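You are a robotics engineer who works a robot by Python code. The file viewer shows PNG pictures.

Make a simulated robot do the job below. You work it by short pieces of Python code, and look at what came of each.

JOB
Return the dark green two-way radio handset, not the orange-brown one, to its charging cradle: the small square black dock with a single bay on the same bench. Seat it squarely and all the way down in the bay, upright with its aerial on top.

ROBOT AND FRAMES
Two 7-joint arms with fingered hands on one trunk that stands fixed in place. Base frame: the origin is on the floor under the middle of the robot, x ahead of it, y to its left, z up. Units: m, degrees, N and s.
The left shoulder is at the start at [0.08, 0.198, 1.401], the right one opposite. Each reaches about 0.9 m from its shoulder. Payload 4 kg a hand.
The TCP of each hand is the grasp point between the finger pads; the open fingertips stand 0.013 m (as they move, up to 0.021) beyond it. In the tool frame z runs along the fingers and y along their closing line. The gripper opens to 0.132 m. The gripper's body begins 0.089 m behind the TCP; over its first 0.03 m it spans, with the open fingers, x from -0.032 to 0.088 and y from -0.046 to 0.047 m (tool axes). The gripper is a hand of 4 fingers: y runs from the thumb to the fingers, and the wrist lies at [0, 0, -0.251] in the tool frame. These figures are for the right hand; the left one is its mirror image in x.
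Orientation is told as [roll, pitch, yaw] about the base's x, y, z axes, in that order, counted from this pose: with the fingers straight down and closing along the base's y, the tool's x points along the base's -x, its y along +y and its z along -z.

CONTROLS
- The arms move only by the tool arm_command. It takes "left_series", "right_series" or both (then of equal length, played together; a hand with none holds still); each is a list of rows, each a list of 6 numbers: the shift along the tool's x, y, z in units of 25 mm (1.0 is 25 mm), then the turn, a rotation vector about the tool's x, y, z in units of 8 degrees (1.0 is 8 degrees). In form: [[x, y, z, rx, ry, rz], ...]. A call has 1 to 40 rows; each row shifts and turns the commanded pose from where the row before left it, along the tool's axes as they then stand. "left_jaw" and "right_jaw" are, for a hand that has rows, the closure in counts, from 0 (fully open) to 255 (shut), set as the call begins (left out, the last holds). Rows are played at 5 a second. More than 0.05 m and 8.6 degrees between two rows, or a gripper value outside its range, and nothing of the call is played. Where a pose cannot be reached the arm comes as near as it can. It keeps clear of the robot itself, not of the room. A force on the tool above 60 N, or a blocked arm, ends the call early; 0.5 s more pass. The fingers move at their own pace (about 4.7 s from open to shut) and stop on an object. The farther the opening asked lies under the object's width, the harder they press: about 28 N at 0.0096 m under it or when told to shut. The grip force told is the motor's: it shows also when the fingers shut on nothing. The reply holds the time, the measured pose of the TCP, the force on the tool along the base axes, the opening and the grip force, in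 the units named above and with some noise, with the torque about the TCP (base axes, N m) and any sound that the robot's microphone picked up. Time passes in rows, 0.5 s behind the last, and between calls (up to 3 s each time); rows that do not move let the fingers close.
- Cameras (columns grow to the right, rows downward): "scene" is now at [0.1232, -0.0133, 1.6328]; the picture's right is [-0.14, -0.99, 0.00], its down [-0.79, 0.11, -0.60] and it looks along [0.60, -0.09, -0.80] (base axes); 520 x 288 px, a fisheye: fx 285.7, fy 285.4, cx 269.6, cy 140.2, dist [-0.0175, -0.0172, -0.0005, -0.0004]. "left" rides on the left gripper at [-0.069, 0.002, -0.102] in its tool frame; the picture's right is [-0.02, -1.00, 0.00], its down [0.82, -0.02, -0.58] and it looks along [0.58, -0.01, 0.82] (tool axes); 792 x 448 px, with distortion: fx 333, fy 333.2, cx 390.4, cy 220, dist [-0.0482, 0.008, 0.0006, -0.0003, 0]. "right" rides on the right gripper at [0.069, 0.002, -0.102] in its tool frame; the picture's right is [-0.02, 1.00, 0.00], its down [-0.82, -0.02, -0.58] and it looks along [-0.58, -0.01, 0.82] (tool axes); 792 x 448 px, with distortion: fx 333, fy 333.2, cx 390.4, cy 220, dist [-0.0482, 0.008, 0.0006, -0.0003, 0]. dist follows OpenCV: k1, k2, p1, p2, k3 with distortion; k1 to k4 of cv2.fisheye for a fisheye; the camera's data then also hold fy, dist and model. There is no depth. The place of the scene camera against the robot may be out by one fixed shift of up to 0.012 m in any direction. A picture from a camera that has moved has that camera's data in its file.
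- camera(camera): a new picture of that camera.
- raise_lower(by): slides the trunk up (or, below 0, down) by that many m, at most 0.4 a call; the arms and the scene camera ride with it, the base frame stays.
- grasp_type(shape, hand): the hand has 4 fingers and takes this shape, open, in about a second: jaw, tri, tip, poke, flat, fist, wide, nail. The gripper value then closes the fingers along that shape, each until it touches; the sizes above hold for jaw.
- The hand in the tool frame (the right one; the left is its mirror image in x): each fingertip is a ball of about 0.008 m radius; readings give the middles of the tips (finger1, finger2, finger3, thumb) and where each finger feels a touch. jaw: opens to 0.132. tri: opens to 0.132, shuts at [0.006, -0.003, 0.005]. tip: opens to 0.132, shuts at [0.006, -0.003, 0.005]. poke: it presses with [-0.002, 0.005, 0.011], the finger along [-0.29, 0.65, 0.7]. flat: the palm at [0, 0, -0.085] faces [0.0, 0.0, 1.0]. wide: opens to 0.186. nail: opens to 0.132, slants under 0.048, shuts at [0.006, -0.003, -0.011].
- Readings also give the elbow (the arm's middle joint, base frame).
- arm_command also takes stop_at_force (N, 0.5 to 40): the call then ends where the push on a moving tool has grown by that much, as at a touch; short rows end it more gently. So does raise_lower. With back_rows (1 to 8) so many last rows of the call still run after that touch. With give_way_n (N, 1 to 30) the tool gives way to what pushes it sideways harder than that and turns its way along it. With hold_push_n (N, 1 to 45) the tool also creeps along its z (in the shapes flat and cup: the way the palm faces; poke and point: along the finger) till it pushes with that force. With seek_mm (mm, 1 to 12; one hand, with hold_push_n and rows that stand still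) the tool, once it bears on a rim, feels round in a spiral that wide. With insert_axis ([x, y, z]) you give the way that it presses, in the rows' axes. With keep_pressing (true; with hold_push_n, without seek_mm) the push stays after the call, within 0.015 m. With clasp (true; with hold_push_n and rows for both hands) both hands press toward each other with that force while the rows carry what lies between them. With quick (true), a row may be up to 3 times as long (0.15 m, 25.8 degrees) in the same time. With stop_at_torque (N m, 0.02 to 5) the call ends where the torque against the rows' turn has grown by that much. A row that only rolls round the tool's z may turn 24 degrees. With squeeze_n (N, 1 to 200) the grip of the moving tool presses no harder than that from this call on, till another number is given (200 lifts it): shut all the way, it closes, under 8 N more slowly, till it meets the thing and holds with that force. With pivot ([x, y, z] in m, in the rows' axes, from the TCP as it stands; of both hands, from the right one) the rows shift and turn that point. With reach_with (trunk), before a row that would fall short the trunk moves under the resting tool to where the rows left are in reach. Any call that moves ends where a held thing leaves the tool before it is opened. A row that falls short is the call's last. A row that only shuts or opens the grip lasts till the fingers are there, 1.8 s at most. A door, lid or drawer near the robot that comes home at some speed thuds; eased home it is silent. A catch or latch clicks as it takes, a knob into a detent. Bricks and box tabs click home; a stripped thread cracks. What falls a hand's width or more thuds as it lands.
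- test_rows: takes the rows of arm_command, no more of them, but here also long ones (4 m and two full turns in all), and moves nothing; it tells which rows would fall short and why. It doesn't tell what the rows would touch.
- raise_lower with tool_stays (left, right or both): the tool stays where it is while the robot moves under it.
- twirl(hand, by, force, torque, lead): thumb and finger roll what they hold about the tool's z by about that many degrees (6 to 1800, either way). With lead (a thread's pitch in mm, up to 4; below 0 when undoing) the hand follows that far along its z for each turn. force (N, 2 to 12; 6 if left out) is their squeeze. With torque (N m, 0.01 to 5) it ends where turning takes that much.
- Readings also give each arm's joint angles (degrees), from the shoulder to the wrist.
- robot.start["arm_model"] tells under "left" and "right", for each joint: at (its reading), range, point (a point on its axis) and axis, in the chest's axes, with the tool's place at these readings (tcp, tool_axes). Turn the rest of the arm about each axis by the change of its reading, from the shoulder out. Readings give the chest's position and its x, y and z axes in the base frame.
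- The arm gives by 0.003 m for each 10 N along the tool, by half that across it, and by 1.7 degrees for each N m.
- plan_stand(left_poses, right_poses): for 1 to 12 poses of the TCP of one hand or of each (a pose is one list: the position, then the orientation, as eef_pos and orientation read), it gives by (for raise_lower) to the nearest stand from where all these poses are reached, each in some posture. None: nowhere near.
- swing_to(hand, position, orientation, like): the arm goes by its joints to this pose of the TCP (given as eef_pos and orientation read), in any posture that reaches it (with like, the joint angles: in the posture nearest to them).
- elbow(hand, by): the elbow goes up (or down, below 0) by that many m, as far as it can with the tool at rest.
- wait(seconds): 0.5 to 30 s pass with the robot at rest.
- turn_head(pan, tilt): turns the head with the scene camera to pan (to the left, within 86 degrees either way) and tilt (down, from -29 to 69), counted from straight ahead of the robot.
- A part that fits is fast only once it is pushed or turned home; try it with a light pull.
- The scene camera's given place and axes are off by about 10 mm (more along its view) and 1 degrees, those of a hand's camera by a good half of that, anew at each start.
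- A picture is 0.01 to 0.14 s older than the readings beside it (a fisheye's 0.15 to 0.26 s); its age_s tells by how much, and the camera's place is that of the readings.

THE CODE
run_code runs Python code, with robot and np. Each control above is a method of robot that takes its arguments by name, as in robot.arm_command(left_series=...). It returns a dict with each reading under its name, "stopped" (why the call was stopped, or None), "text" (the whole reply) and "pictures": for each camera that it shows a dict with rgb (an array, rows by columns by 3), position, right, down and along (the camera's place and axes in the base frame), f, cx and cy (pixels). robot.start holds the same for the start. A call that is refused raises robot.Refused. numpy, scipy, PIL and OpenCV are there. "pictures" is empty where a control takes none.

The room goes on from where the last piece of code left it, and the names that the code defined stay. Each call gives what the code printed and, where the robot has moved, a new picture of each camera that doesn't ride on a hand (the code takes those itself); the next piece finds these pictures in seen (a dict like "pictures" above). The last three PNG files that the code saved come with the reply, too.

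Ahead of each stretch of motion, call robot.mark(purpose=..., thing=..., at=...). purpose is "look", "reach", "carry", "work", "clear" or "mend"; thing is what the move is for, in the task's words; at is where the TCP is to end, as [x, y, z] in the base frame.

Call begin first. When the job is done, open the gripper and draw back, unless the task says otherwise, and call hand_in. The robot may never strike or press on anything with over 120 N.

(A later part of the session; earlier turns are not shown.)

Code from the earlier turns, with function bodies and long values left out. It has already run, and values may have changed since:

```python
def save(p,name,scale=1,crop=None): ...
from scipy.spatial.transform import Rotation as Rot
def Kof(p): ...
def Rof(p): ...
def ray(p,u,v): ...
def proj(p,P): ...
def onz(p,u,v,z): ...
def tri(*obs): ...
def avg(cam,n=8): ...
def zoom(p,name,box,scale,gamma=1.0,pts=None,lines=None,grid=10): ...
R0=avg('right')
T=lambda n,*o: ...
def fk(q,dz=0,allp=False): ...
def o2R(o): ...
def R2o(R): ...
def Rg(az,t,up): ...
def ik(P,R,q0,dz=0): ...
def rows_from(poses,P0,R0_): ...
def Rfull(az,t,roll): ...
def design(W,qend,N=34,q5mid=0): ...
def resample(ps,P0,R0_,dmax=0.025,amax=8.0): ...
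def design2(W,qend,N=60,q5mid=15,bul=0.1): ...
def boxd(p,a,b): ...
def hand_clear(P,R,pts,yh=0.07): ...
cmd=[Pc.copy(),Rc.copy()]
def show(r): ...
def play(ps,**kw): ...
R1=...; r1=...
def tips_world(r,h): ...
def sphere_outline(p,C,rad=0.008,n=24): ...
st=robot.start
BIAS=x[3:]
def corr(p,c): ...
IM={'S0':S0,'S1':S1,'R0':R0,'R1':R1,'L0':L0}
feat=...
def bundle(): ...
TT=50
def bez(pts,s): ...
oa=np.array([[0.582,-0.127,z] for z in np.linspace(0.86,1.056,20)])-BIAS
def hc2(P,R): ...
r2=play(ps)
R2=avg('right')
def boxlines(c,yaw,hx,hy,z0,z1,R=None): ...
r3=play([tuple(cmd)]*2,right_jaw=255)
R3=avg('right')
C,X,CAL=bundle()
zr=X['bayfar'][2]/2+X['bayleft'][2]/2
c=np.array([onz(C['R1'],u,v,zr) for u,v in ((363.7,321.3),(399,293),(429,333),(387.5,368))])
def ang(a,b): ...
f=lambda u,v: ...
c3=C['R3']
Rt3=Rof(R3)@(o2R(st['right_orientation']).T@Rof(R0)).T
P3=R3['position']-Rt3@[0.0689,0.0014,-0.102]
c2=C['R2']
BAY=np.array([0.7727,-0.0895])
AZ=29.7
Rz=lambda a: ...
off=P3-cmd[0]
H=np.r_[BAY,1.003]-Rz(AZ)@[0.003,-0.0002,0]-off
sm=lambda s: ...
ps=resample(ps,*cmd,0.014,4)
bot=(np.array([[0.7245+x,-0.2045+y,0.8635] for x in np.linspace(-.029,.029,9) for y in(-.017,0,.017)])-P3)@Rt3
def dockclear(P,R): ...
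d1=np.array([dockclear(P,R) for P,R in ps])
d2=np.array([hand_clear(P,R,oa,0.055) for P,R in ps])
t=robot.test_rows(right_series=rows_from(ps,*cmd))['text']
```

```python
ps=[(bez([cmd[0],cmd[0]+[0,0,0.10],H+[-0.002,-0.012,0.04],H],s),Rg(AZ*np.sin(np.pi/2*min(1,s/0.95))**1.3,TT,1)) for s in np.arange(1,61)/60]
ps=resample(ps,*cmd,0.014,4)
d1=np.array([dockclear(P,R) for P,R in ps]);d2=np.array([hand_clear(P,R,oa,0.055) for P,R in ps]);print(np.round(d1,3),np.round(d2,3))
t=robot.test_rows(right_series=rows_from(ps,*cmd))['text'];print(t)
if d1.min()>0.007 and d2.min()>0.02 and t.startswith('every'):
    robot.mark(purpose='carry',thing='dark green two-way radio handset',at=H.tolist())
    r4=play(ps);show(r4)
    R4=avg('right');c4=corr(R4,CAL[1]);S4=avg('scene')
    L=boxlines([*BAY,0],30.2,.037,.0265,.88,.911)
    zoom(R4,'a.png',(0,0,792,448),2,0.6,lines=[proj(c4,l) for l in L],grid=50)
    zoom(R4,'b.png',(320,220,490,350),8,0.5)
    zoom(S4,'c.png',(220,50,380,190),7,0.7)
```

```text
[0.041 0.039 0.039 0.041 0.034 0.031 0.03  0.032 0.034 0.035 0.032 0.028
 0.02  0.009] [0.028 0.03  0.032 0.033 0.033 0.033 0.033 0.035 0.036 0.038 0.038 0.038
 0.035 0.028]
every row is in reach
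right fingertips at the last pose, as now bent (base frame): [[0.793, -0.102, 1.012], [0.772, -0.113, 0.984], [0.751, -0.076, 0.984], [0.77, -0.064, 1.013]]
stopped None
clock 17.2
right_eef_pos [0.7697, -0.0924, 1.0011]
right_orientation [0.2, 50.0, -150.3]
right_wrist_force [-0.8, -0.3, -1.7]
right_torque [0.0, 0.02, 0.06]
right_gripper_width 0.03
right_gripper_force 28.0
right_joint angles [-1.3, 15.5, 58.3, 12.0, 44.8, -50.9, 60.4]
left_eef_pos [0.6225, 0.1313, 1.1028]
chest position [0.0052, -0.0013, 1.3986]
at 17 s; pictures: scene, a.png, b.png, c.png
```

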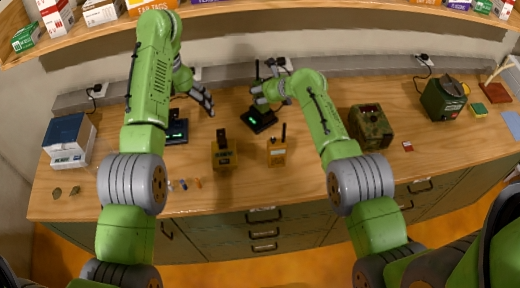

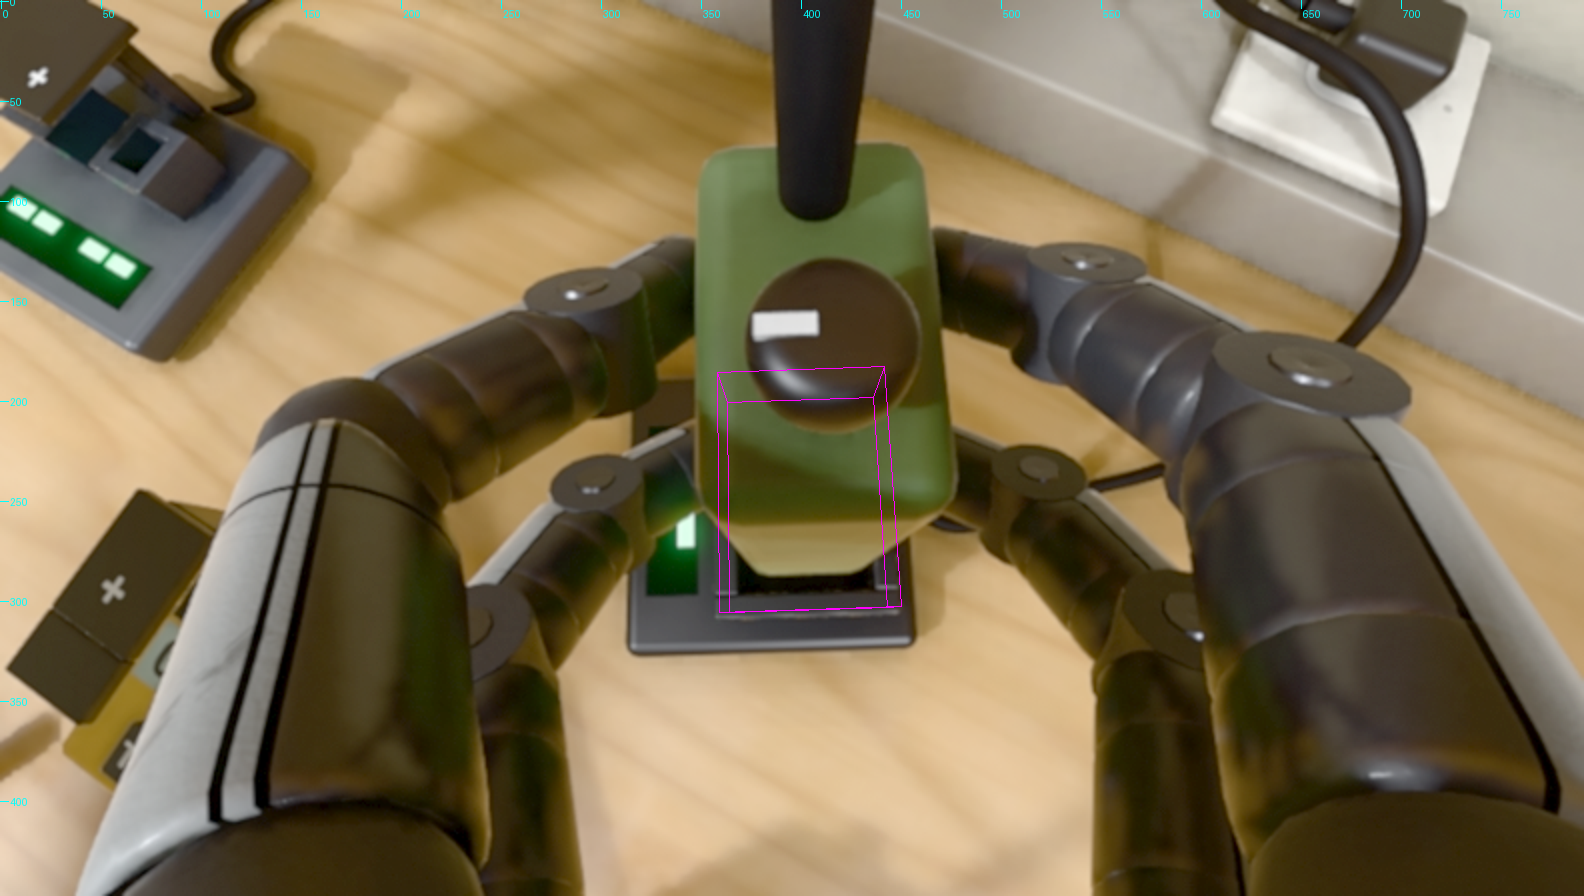

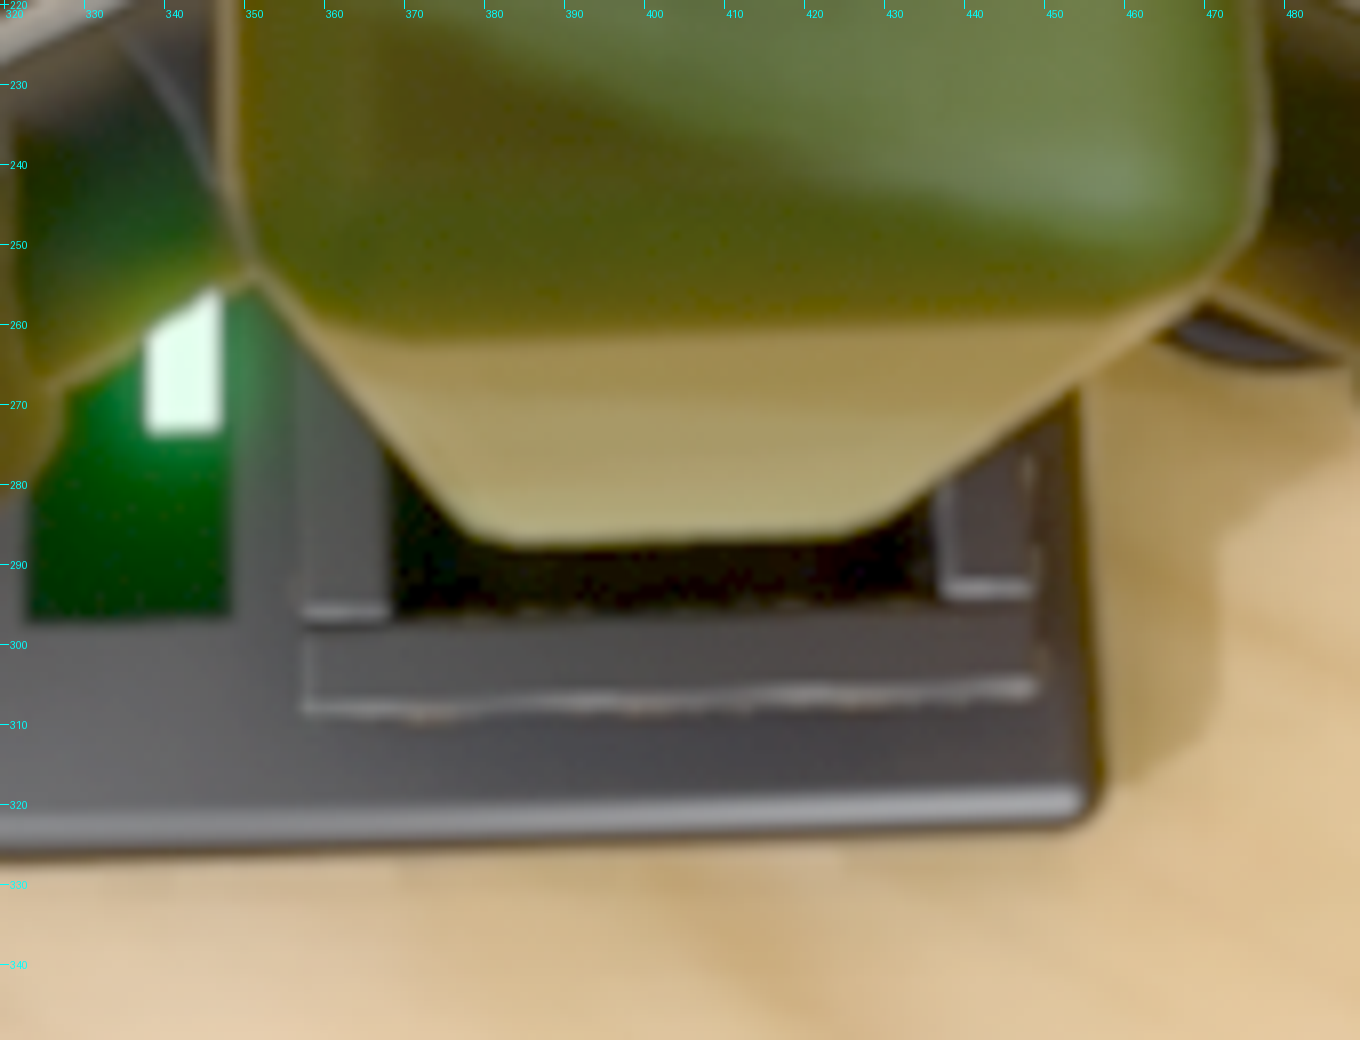

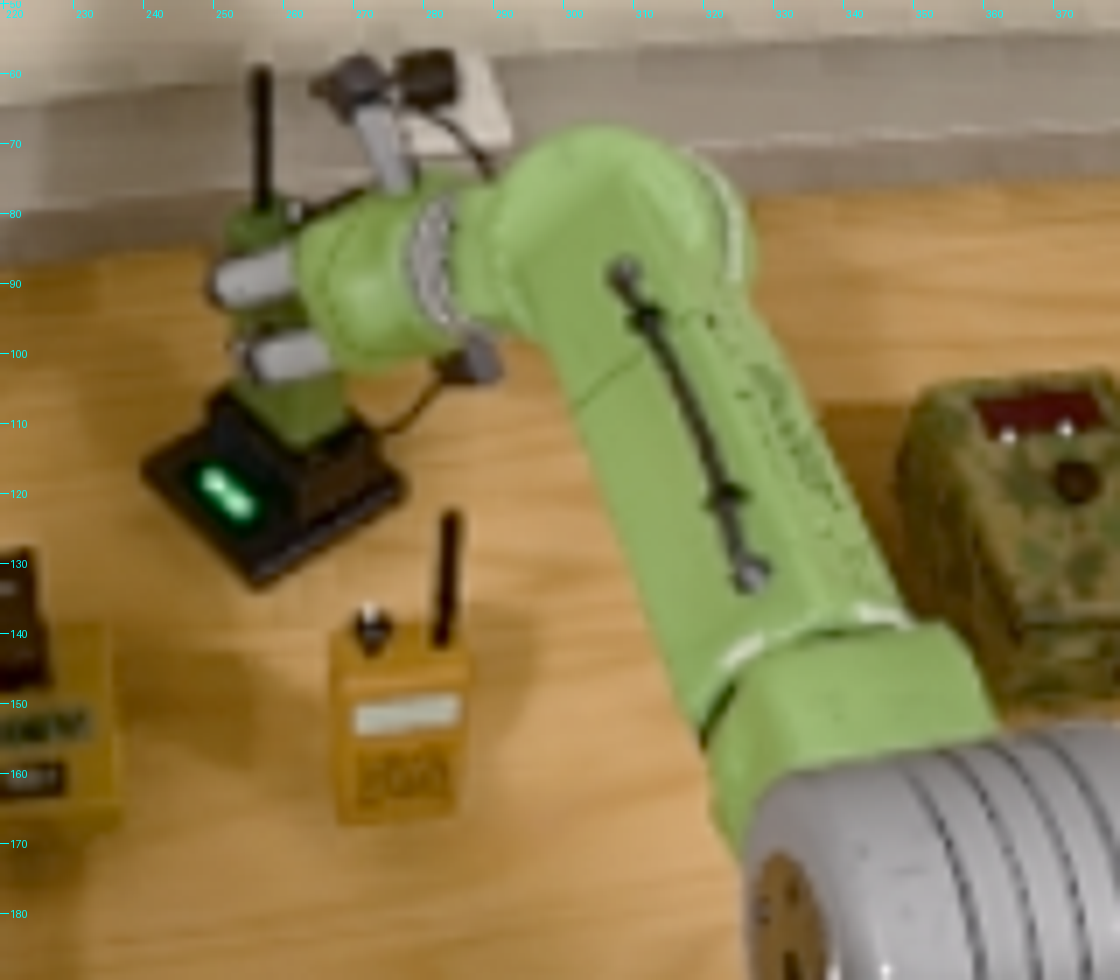

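```python
Rt4=Rof(R4)@(o2R(st['right_orientation']).T@Rof(R0)).T
P4=R4['position']-Rt4@[0.0689,0.0014,-0.102];print(P4,R2o(Rt4))
loc=lambda P:np.round((P-np.r_[BAY,0])@Rz(30.2),4)
print('inner',loc(onz(c4,368.3,296.7,.911)),loc(onz(c4,436.5,294.3,.911)))
print('outer',loc(onz(c4,357,309,.911)),loc(onz(c4,449,306.3,.911)))
zb=P4[2]-(0.9456-0.8635)
print('radio',zb,[loc(onz(c4,u,v,zb+.004)) for u,v in((384,288),(424,286.7),(372,280),(437,280))])
print('radio top',[loc(onz(c4,u,v,P4[2]+0.0235)) for u,v in ((346.8,100),(347.3,230),(462.5,100),(477.5,230),(410,72),(412,261))])
print('R3 inner far',loc(onz(C['R3'],188,68,.910)),loc(onz(C['R3'],118.7,103.5,.910)),'near',loc(onz(C['R3'],235,157,.910)),'outer',loc(onz(C['R3'],195.3,52.3,.911)))
```

```text
[ 0.7717 -0.0899  1.0006] [  -0.1274   49.826  -150.4114]
inner [-0.0321  0.0211  0.911 ] [-0.032  -0.0188  0.911 ]
outer [-0.0389  0.0278  0.911 ] [-0.039  -0.0256  0.911 ]
radio 0.9184551181081454 [array([-0.028 ,  0.0113,  0.9225]), array([-0.028 , -0.0109,  0.9225]), array([-0.0234,  0.0179,  0.9225]), array([-0.0246, -0.0183,  0.9225])]
radio top [array([0.0216, 0.0169, 1.0241]), array([-0.0182,  0.0165,  1.0241]), array([ 0.0201, -0.0175,  1.0241]), array([-0.0194, -0.018 ,  1.0241]), array([ 0.0306, -0.0024,  1.0241]), array([-0.027 , -0.0003,  1.0241])]
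R3 inner far [ 0.0312 -0.0198  0.91  ] [0.0316 0.0206 0.91  ] near [-0.0315 -0.0207  0.91  ] outer [ 0.0375 -0.0272  0.911 ]
at 17 s; pictures: none, as the robot has not moved
```

```python
def f6(rr):
    R=o2R(rr['right_orientation']);P=np.array(rr['right_eef_pos'])+BIAS
    return P,R@Rot.from_euler('z',-rr['right_joint angles'][6],degrees=True).as_matrix()
A=np.zeros((3,3));b=np.zeros(3);rs=[]
for p,rr,u,v in ((C['S1'],r1,320,128),(corr(S4,CAL[0]),r4,288,101)):
    o,d=ray(p,u,v);P,R=f6(rr);o=R.T@(o-P);d=R.T@d;M=np.eye(3)-np.outer(d,d);A+=M;b+=M@o;rs.append((o,M))
x=np.linalg.solve(A,b);print(x,[np.linalg.norm(M@(x-o)) for o,M in rs])
P,R=f6(r4);print('bump when seated',P+R@x-[0,0,.042],'wrist',P+R@[0,0,-.251]-[0,0,.042])
oaw=oa+BIAS
for zz in (-.1,-.14,-.18,-.21,-.251): print(zz,np.linalg.norm(oaw-(P+R@[0,0,zz]-[0,0,.042]),axis=1).min().round(3))
print(np.linalg.norm(oaw-(P+R@x-[0,0,.042]),axis=1).min())
```

```text
[-0.0069 -0.0355 -0.151 ] [np.float64(0.0012874810624134343), np.float64(0.001287481062413417)]
bump when seated [ 0.6463 -0.149   1.0306] wrist [ 0.6044 -0.1858  1.1211]
-0.1 0.123
-0.14 0.098
-0.18 0.079
-0.21 0.077
-0.251 0.091
0.06813575789076308
at 17 s; pictures: none, as the robot has not moved
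```

```python
Pa=cmd[0]+Rz(30.2)@[-0.0013,0.0011,0]
ps=[(Pa-[0,0,d],Rg(AZ,TT,1)) for d in (0.004,0.009,0.014,0.019,0.024,0.029,0.033,0.036,0.038,0.040,0.0415,0.043,0.0445,0.046,0.0475)]
robot.mark(purpose='carry',thing='dark green two-way radio handset into the charging cradle',at=(Pa-[0,0,0.04]).tolist())
r5=play(ps,stop_at_force=8);print(r5['text'])
R5=avg('right');c5=corr(R5,CAL[1]);S5=avg('scene')
zoom(R5,'a.png',(0,0,792,448),2,0.6,grid=50)
zoom(R5,'b.png',(290,200,500,360),6,0.5)
zoom(S5,'c.png',(220,50,380,190),7,0.7)
```

```text
clock: 20.4
left_eef_pos: [0.6224, 0.1313, 1.103]
left_orientation: [0.0, 0.1, 0.0]
left_wrist_force: [-0.6, -0.4, 0.6]
left_torque: [-0.02, -0.04, 0.0]
left_gripper_width: 0.1318
left_gripper_force: 0.1
left_shape: jaw
left_fingertips: [[-0.0177, 0.0741, 0.0048], [0.0176, 0.0745, 0.0053], [0.0183, -0.0742, 0.0048], [-0.0186, -0.0734, 0.0049]]
left_joint angles: [-7.0, 27.6, 55.6, 30.9, 117.3, 151.0, -145.7]
left_elbow: [0.3263, 0.1686, 1.2648]
right_eef_pos: [0.7678, -0.0897, 0.965]
right_orientation: [0.3, 49.9, -150.3]
right_wrist_force: [0.5, 0.6, 1.1]
right_torque: [-0.01, 0.04, 0.01]
right_gripper_width: 0.0303
right_gripper_force: 27.7
right_shape: jaw
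right_fingertips: [[0.0175, 0.0213, 0.0042], [-0.0176, 0.0212, 0.0039], [-0.0186, -0.0205, 0.0051], [0.0177, -0.0222, 0.0037]]
right_touch: [[0.0179, 0.0179, 0.0038], [-0.0172, 0.0166, 0.0037], [-0.0179, -0.017, 0.0045], [0.017, -0.017, 0.004]]
right_joint angles: [-1.5, 17.4, 51.4, 12.4, 46.0, -46.3, 55.6]
right_elbow: [0.2996, -0.1909, 1.2152]
right joints allow a turn about the tool's z of: [120.0, -240.0]
trunk travel left (down, up): [-0.808, 0.032]
chest position: [0.0044, 0.0001, 1.3975]
chest axes: [[1.0, 0.0, -0.0035], [0.0, 1.0, 0.0001], [0.0035, -0.0001, 1.0]]
head pan, tilt: [-8.1, 52.7]
stops so far: 1
stopped in row 14 (right hand): the force on the tool changed by as much as was asked; the commanded pose now lies on the row's line, as far along as the tool got
at 20 s; pictures: scene, a.png, b.png, c.png
```

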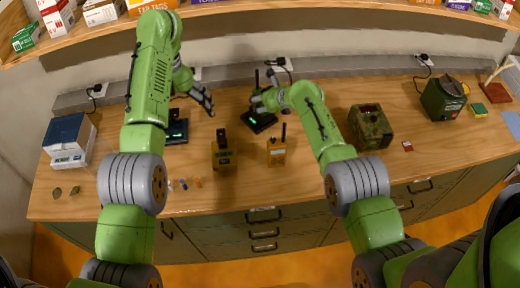

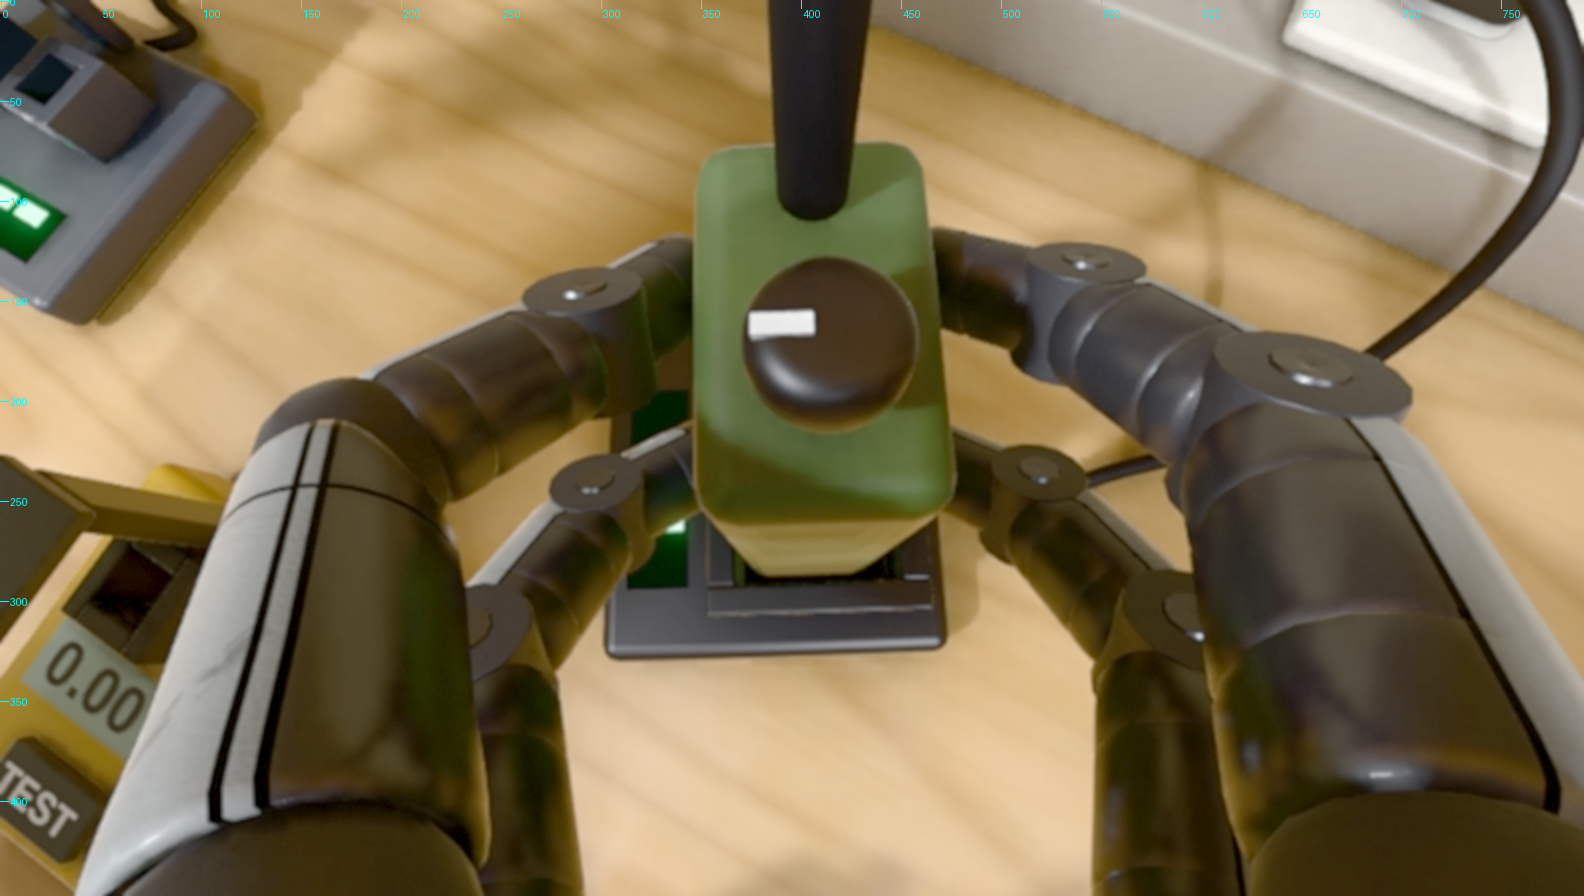

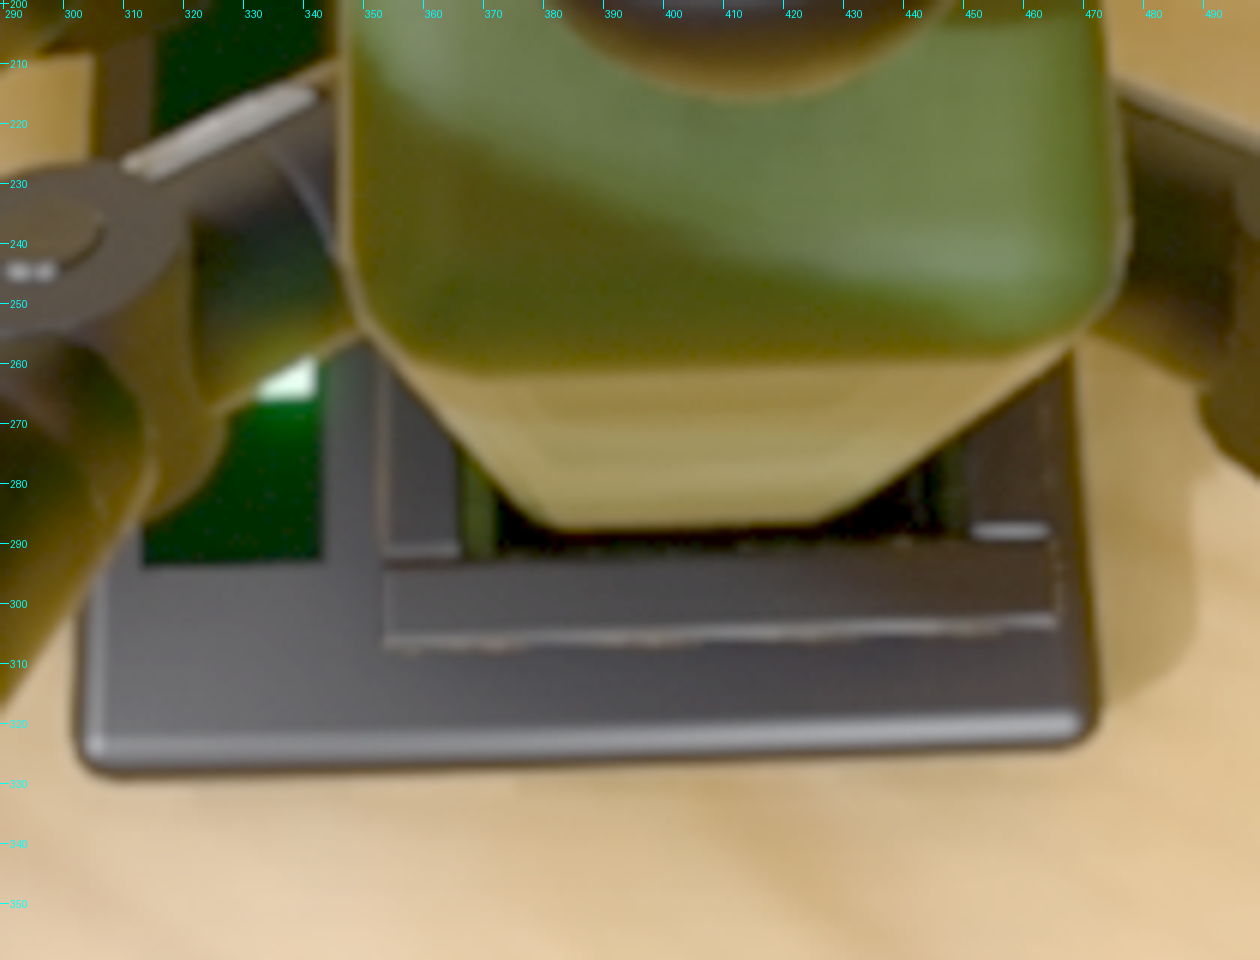

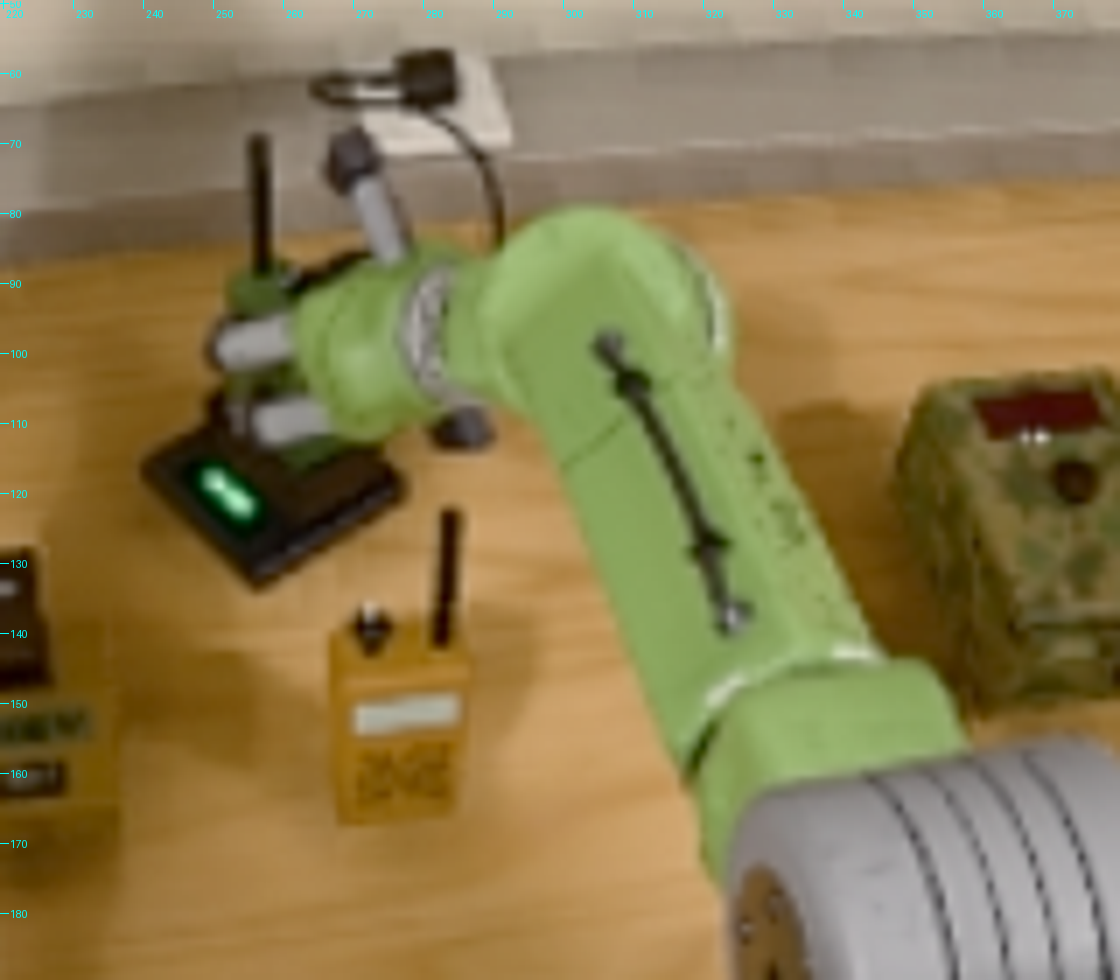

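```python
robot.mark(purpose='clear',thing='dark green two-way radio handset',at=cmd[0].tolist())
r6=play([tuple(cmd)],right_jaw=110);print(r6['text'])
R6=avg('right');c6=corr(R6,CAL[1]);S6=avg('scene')
zoom(R6,'a.png',(0,0,792,448),2,0.6,grid=50)
zoom(R6,'b.png',(290,160,500,360),6,0.5)
zoom(S6,'c.png',(220,50,380,190),7,0.7)
```

```text
clock: 22.1
left_eef_pos: [0.622, 0.1313, 1.103]
left_orientation: [0.0, 0.1, 0.0]
left_wrist_force: [-1.0, -0.1, -1.1]
left_mean force: [-0.21, -0.11, -0.17]
left_torque: [0.03, -0.01, 0.03]
left_gripper_width: 0.1318
left_gripper_force: 0.0
left_shape: jaw
left_fingertips: [[-0.0177, 0.0741, 0.0048], [0.0176, 0.0745, 0.0053], [0.0183, -0.0742, 0.0048], [-0.0186, -0.0734, 0.0049]]
left_joint angles: [-7.0, 27.5, 55.6, 30.9, 117.3, 151.0, -145.7]
left_elbow: [0.3263, 0.1686, 1.2648]
right_eef_pos: [0.7663, -0.0889, 0.9642]
right_orientation: [0.3, 49.9, -150.3]
right_wrist_force: [0.9, -0.1, 0.8]
right_mean force: [0.2, 0.14, 0.68]
right_torque: [-0.01, 0.01, 0.02]
right_gripper_width: 0.0737
right_gripper_force: 0.0
right_shape: jaw
right_fingertips: [[0.018, 0.0447, 0.005], [-0.0181, 0.0448, 0.0054], [-0.018, -0.0453, 0.0048], [0.0177, -0.045, 0.0054]]
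right_joint angles: [-1.5, 17.5, 51.3, 12.4, 46.1, -46.2, 55.5]
right_elbow: [0.2996, -0.1909, 1.2152]
right joints allow a turn about the tool's z of: [120.0, -240.0]
trunk travel left (down, up): [-0.808, 0.032]
chest position: [0.0042, 0.0001, 1.3976]
chest axes: [[1.0, 0.0, -0.0034], [0.0, 1.0, 0.0001], [0.0034, -0.0001, 1.0]]
head pan, tilt: [-8.1, 52.7]
stops so far: 1
at 22 s; pictures: scene, a.png, b.png, c.png
```

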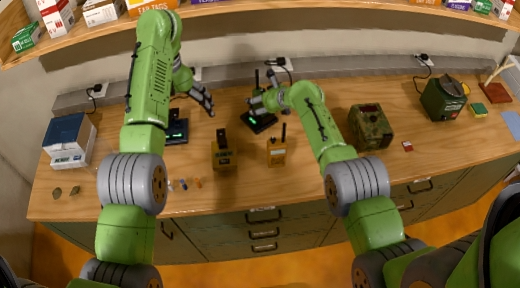

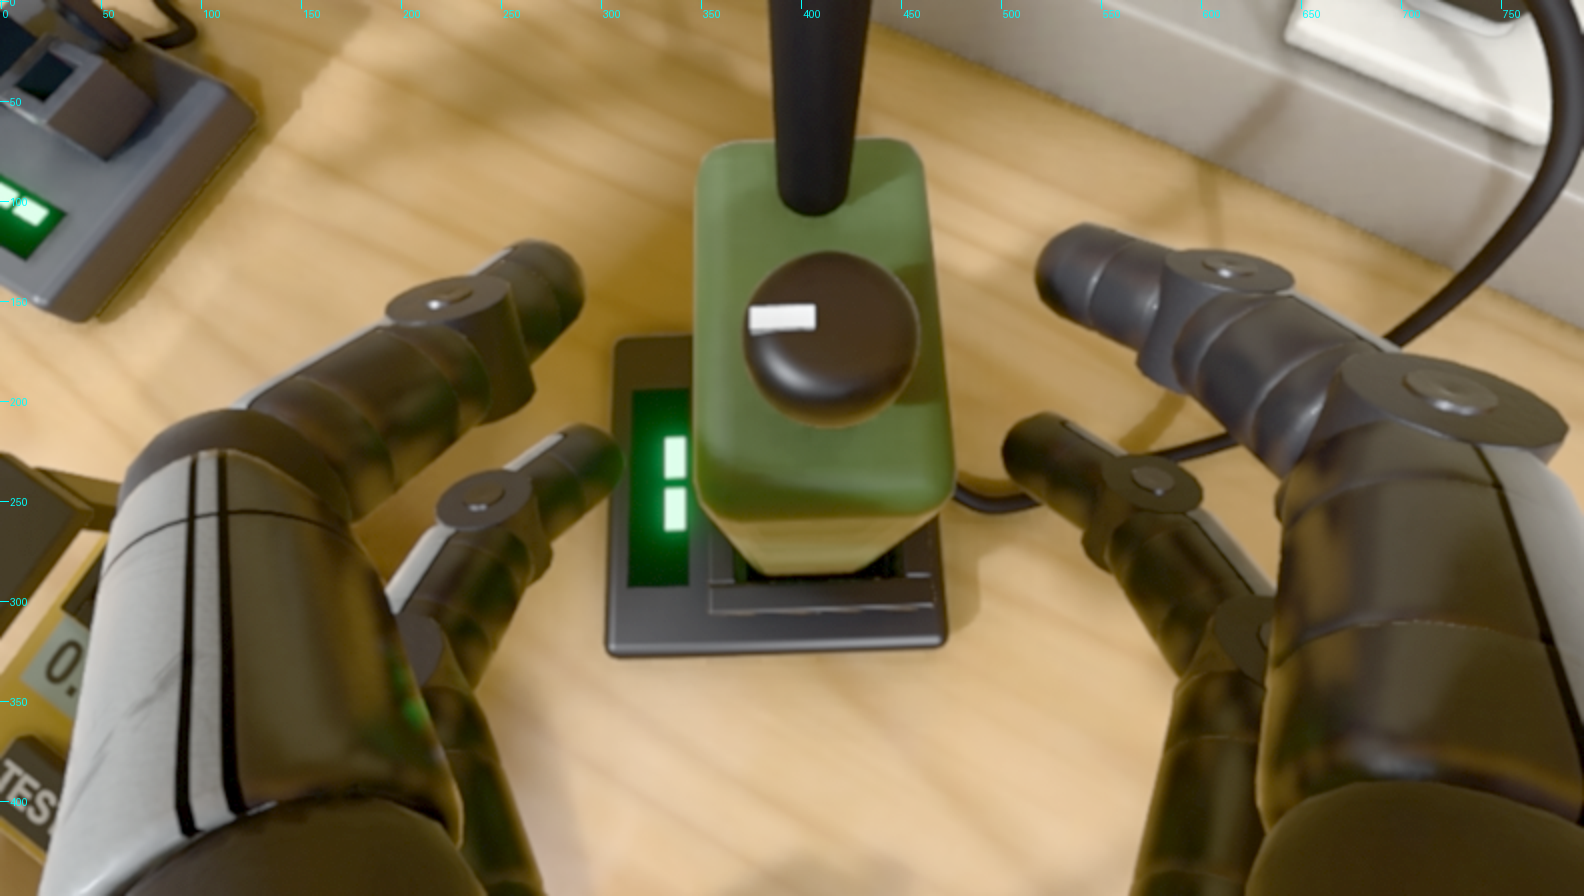

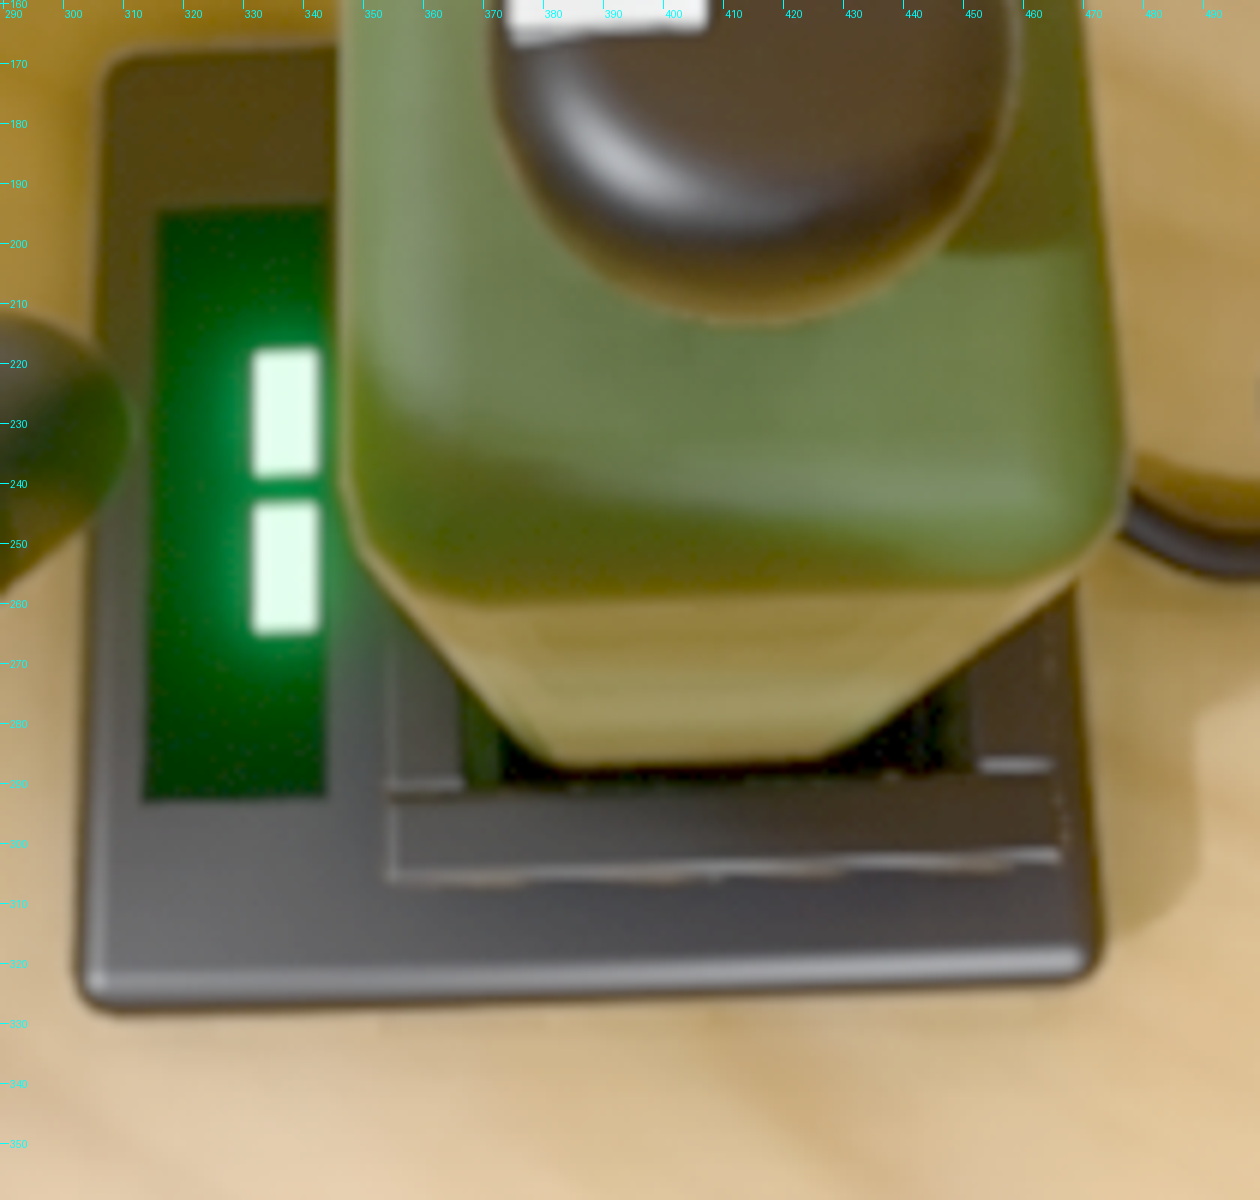

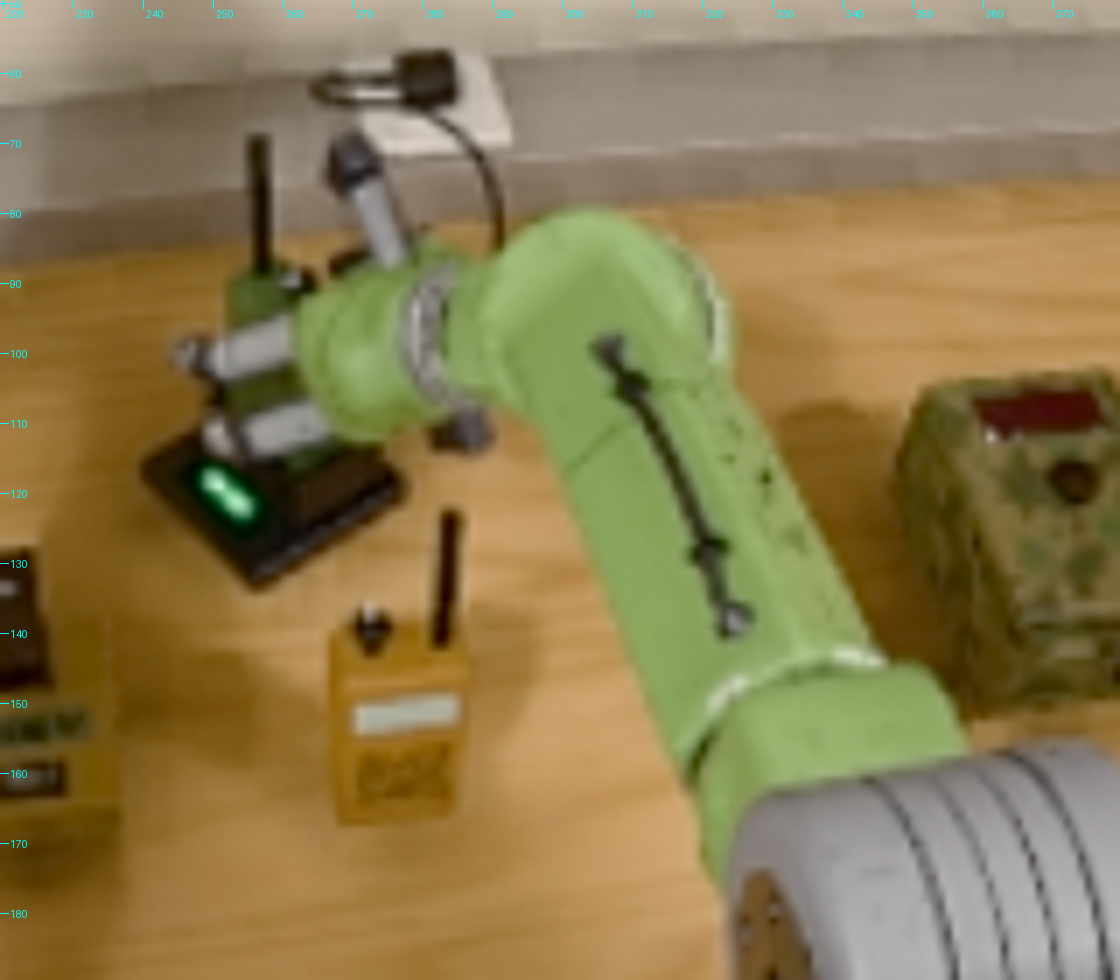

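```python
r7=robot.wait(seconds=2);print([l for l in r7['text'].split('\n') if not l.startswith(('left','right'))])
R7=avg('right')
zoom(R7,'a.png',(290,130,500,360),5,0.5)
IM['R4']=R4;IM['R5']=R5;IM['R6']=R6
feat['pad']=[('R1',361.3,353),('R3',108.5,161.5),('R6',315.7,194.5)]
feat['pad2']=[('R1',379,392),('R4',322.7,297.3),('R5',313,294.2),('R6',313.2,293.2)]
feat['led']=[('S0',252,120.7),('R1',378.6,364.2),('R6',337,241.1)]
feat['nearch']=[('R1',425.7,329.5),('R3',245.7,149.8),('R4',448.3,292.8),('R5',464.2,287.7),('R6',465,286.7)]
feat['rimL']=[('R1',387.5,368),('R4',357,308.7),('R5',353.3,307),('R6',353.8,306)]
feat['plus']=[('S0',220.5,134),('L0',515,47),('R4',56,294)]
C,X,CAL=bundle()
# radio height from the apparent size of its top and knob
for k,l,rr_,v in (('R2',367.6,454.2,171),('R6',371.3,459.3,169)):
    z=0.994+(0 if k=='R2' else 0.020)
    print(k,C[k]['position'],np.linalg.norm(onz(C[k],l,v,z)-onz(C[k],rr_,v,z)))
zoom(R3,'b.png',(100,50,260,200),7,0.3)
zoom(R1,'c.png',(355,285,445,380),11,0.3)
```

```text
['clock: 24.1', 'trunk travel left (down, up): [-0.808, 0.032]', 'chest position: [0.0042, 0.0001, 1.3976]', 'chest axes: [[1.0, 0.0, -0.0034], [0.0, 1.0, 0.0001], [0.0034, -0.0001, 1.0]]', 'head pan, tilt: [-8.1, 52.7]', 'stops so far: 1']
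rms 0.7582564474380783
[[-0.0003  0.0026 -0.0073 -0.0199  0.0146  0.0041]
 [-0.004   0.0061  0.0076  0.0003 -0.0065  0.0021]
 [-0.0075  0.001   0.0012 -0.0029  0.0012 -0.0002]]
[ 0.6 -0.3  0.   1.1 -0.2 -0.9 -0.4  0.5  0.1  1.4  0.7 -0.7  0.1 -0.9
  1.  -0.4  0.2 -0.3 -0.4 -0.6  0.9  0.5  0.2  0.3 -0.2 -0.8  0.3 -0.2
 -0.8 -0.1 -0.9  0.3  0.2  1.3 -0.7 -0.6  0.4  0.1 -0.6 -0.7]
oknob [ 0.5861 -0.0976  0.9956] [0.6, 0.3, 0.2]
obotR [ 0.5648 -0.1366  0.8655] [0.6, 0.2]
obotL [ 0.5693 -0.0832  0.8608] [0.3, 0.1]
od1 [ 0.5638 -0.1318  0.9634] [0.3, 0.1]
od2 [ 0.565  -0.0884  0.9622] [0.0, 0.0]
oaer0 [ 0.5813 -0.1273  0.9765] [0.3, 0.6, 0.2]
gaer [ 0.743  -0.2028  1.0541] [0.3, 0.1]
gmark [ 0.7125 -0.1987  0.9967] [0.5, 0.2, 0.7, 0.1]
gtop [ 0.7015 -0.2038  0.9722] [0.7, 0.3, 0.3]
gbot [ 0.6995 -0.2032  0.8633] [0.4, 0.0, 0.1]
bayfar [ 0.8184 -0.0937  0.9109] [0.1, 0.4, 0.6, 0.2]
bayleft [ 0.7898 -0.049   0.9126] [0.5, 0.2, 0.3, 0.2]
bayright [ 0.7548 -0.1301  0.9102] [0.3, 0.2]
basec [ 0.7461 -0.1431  0.8797] [1.1, 0.1, 1.0, 0.3]
led [ 0.7498 -0.0562  0.8829] [0.0, 0.0, 0.0]
sock1 [ 0.9593 -0.157   0.9116] [0.2, 0.1]
sock2 [ 0.9597 -0.24    0.91  ] [0.4, 0.1]
plus [0.6573 0.0511 0.9463] [0.6, 0.1, 0.1]
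test [0.5942 0.051  0.8921] [0.0, 0.0]
bat [0.531  0.1805 0.908 ] [0.1, 0.0]
shell [ 0.4674 -0.0499  0.7807] [0.1, 0.1]
pin1 [ 0.7864 -0.0918  0.8804] [0.2, 0.1]
infar [ 0.8108 -0.0892  0.908 ] [1.0, 0.3]
inleft [ 0.7867 -0.0587  0.9132] [1.3, 0.3]
pad [ 0.7688 -0.0303  0.8829] [0.2, 0.6, 1.0]
nearch [ 0.7584 -0.1287  0.9115] [1.2, 0.4, 2.0, 1.0, 2.0]
pad2 [ 0.7183 -0.0592  0.8825] [0.5, 1.6, 0.4, 1.4]
rimL [ 0.7251 -0.0864  0.9129] [0.2, 1.9, 0.9, 1.7]
R2 [ 0.6853 -0.2005  1.0553] 0.017169636730055293
R6 [ 0.734  -0.1053  1.0735] 0.016950646636857247
at 24 s; pictures: scene, a.png, b.png, c.png
```

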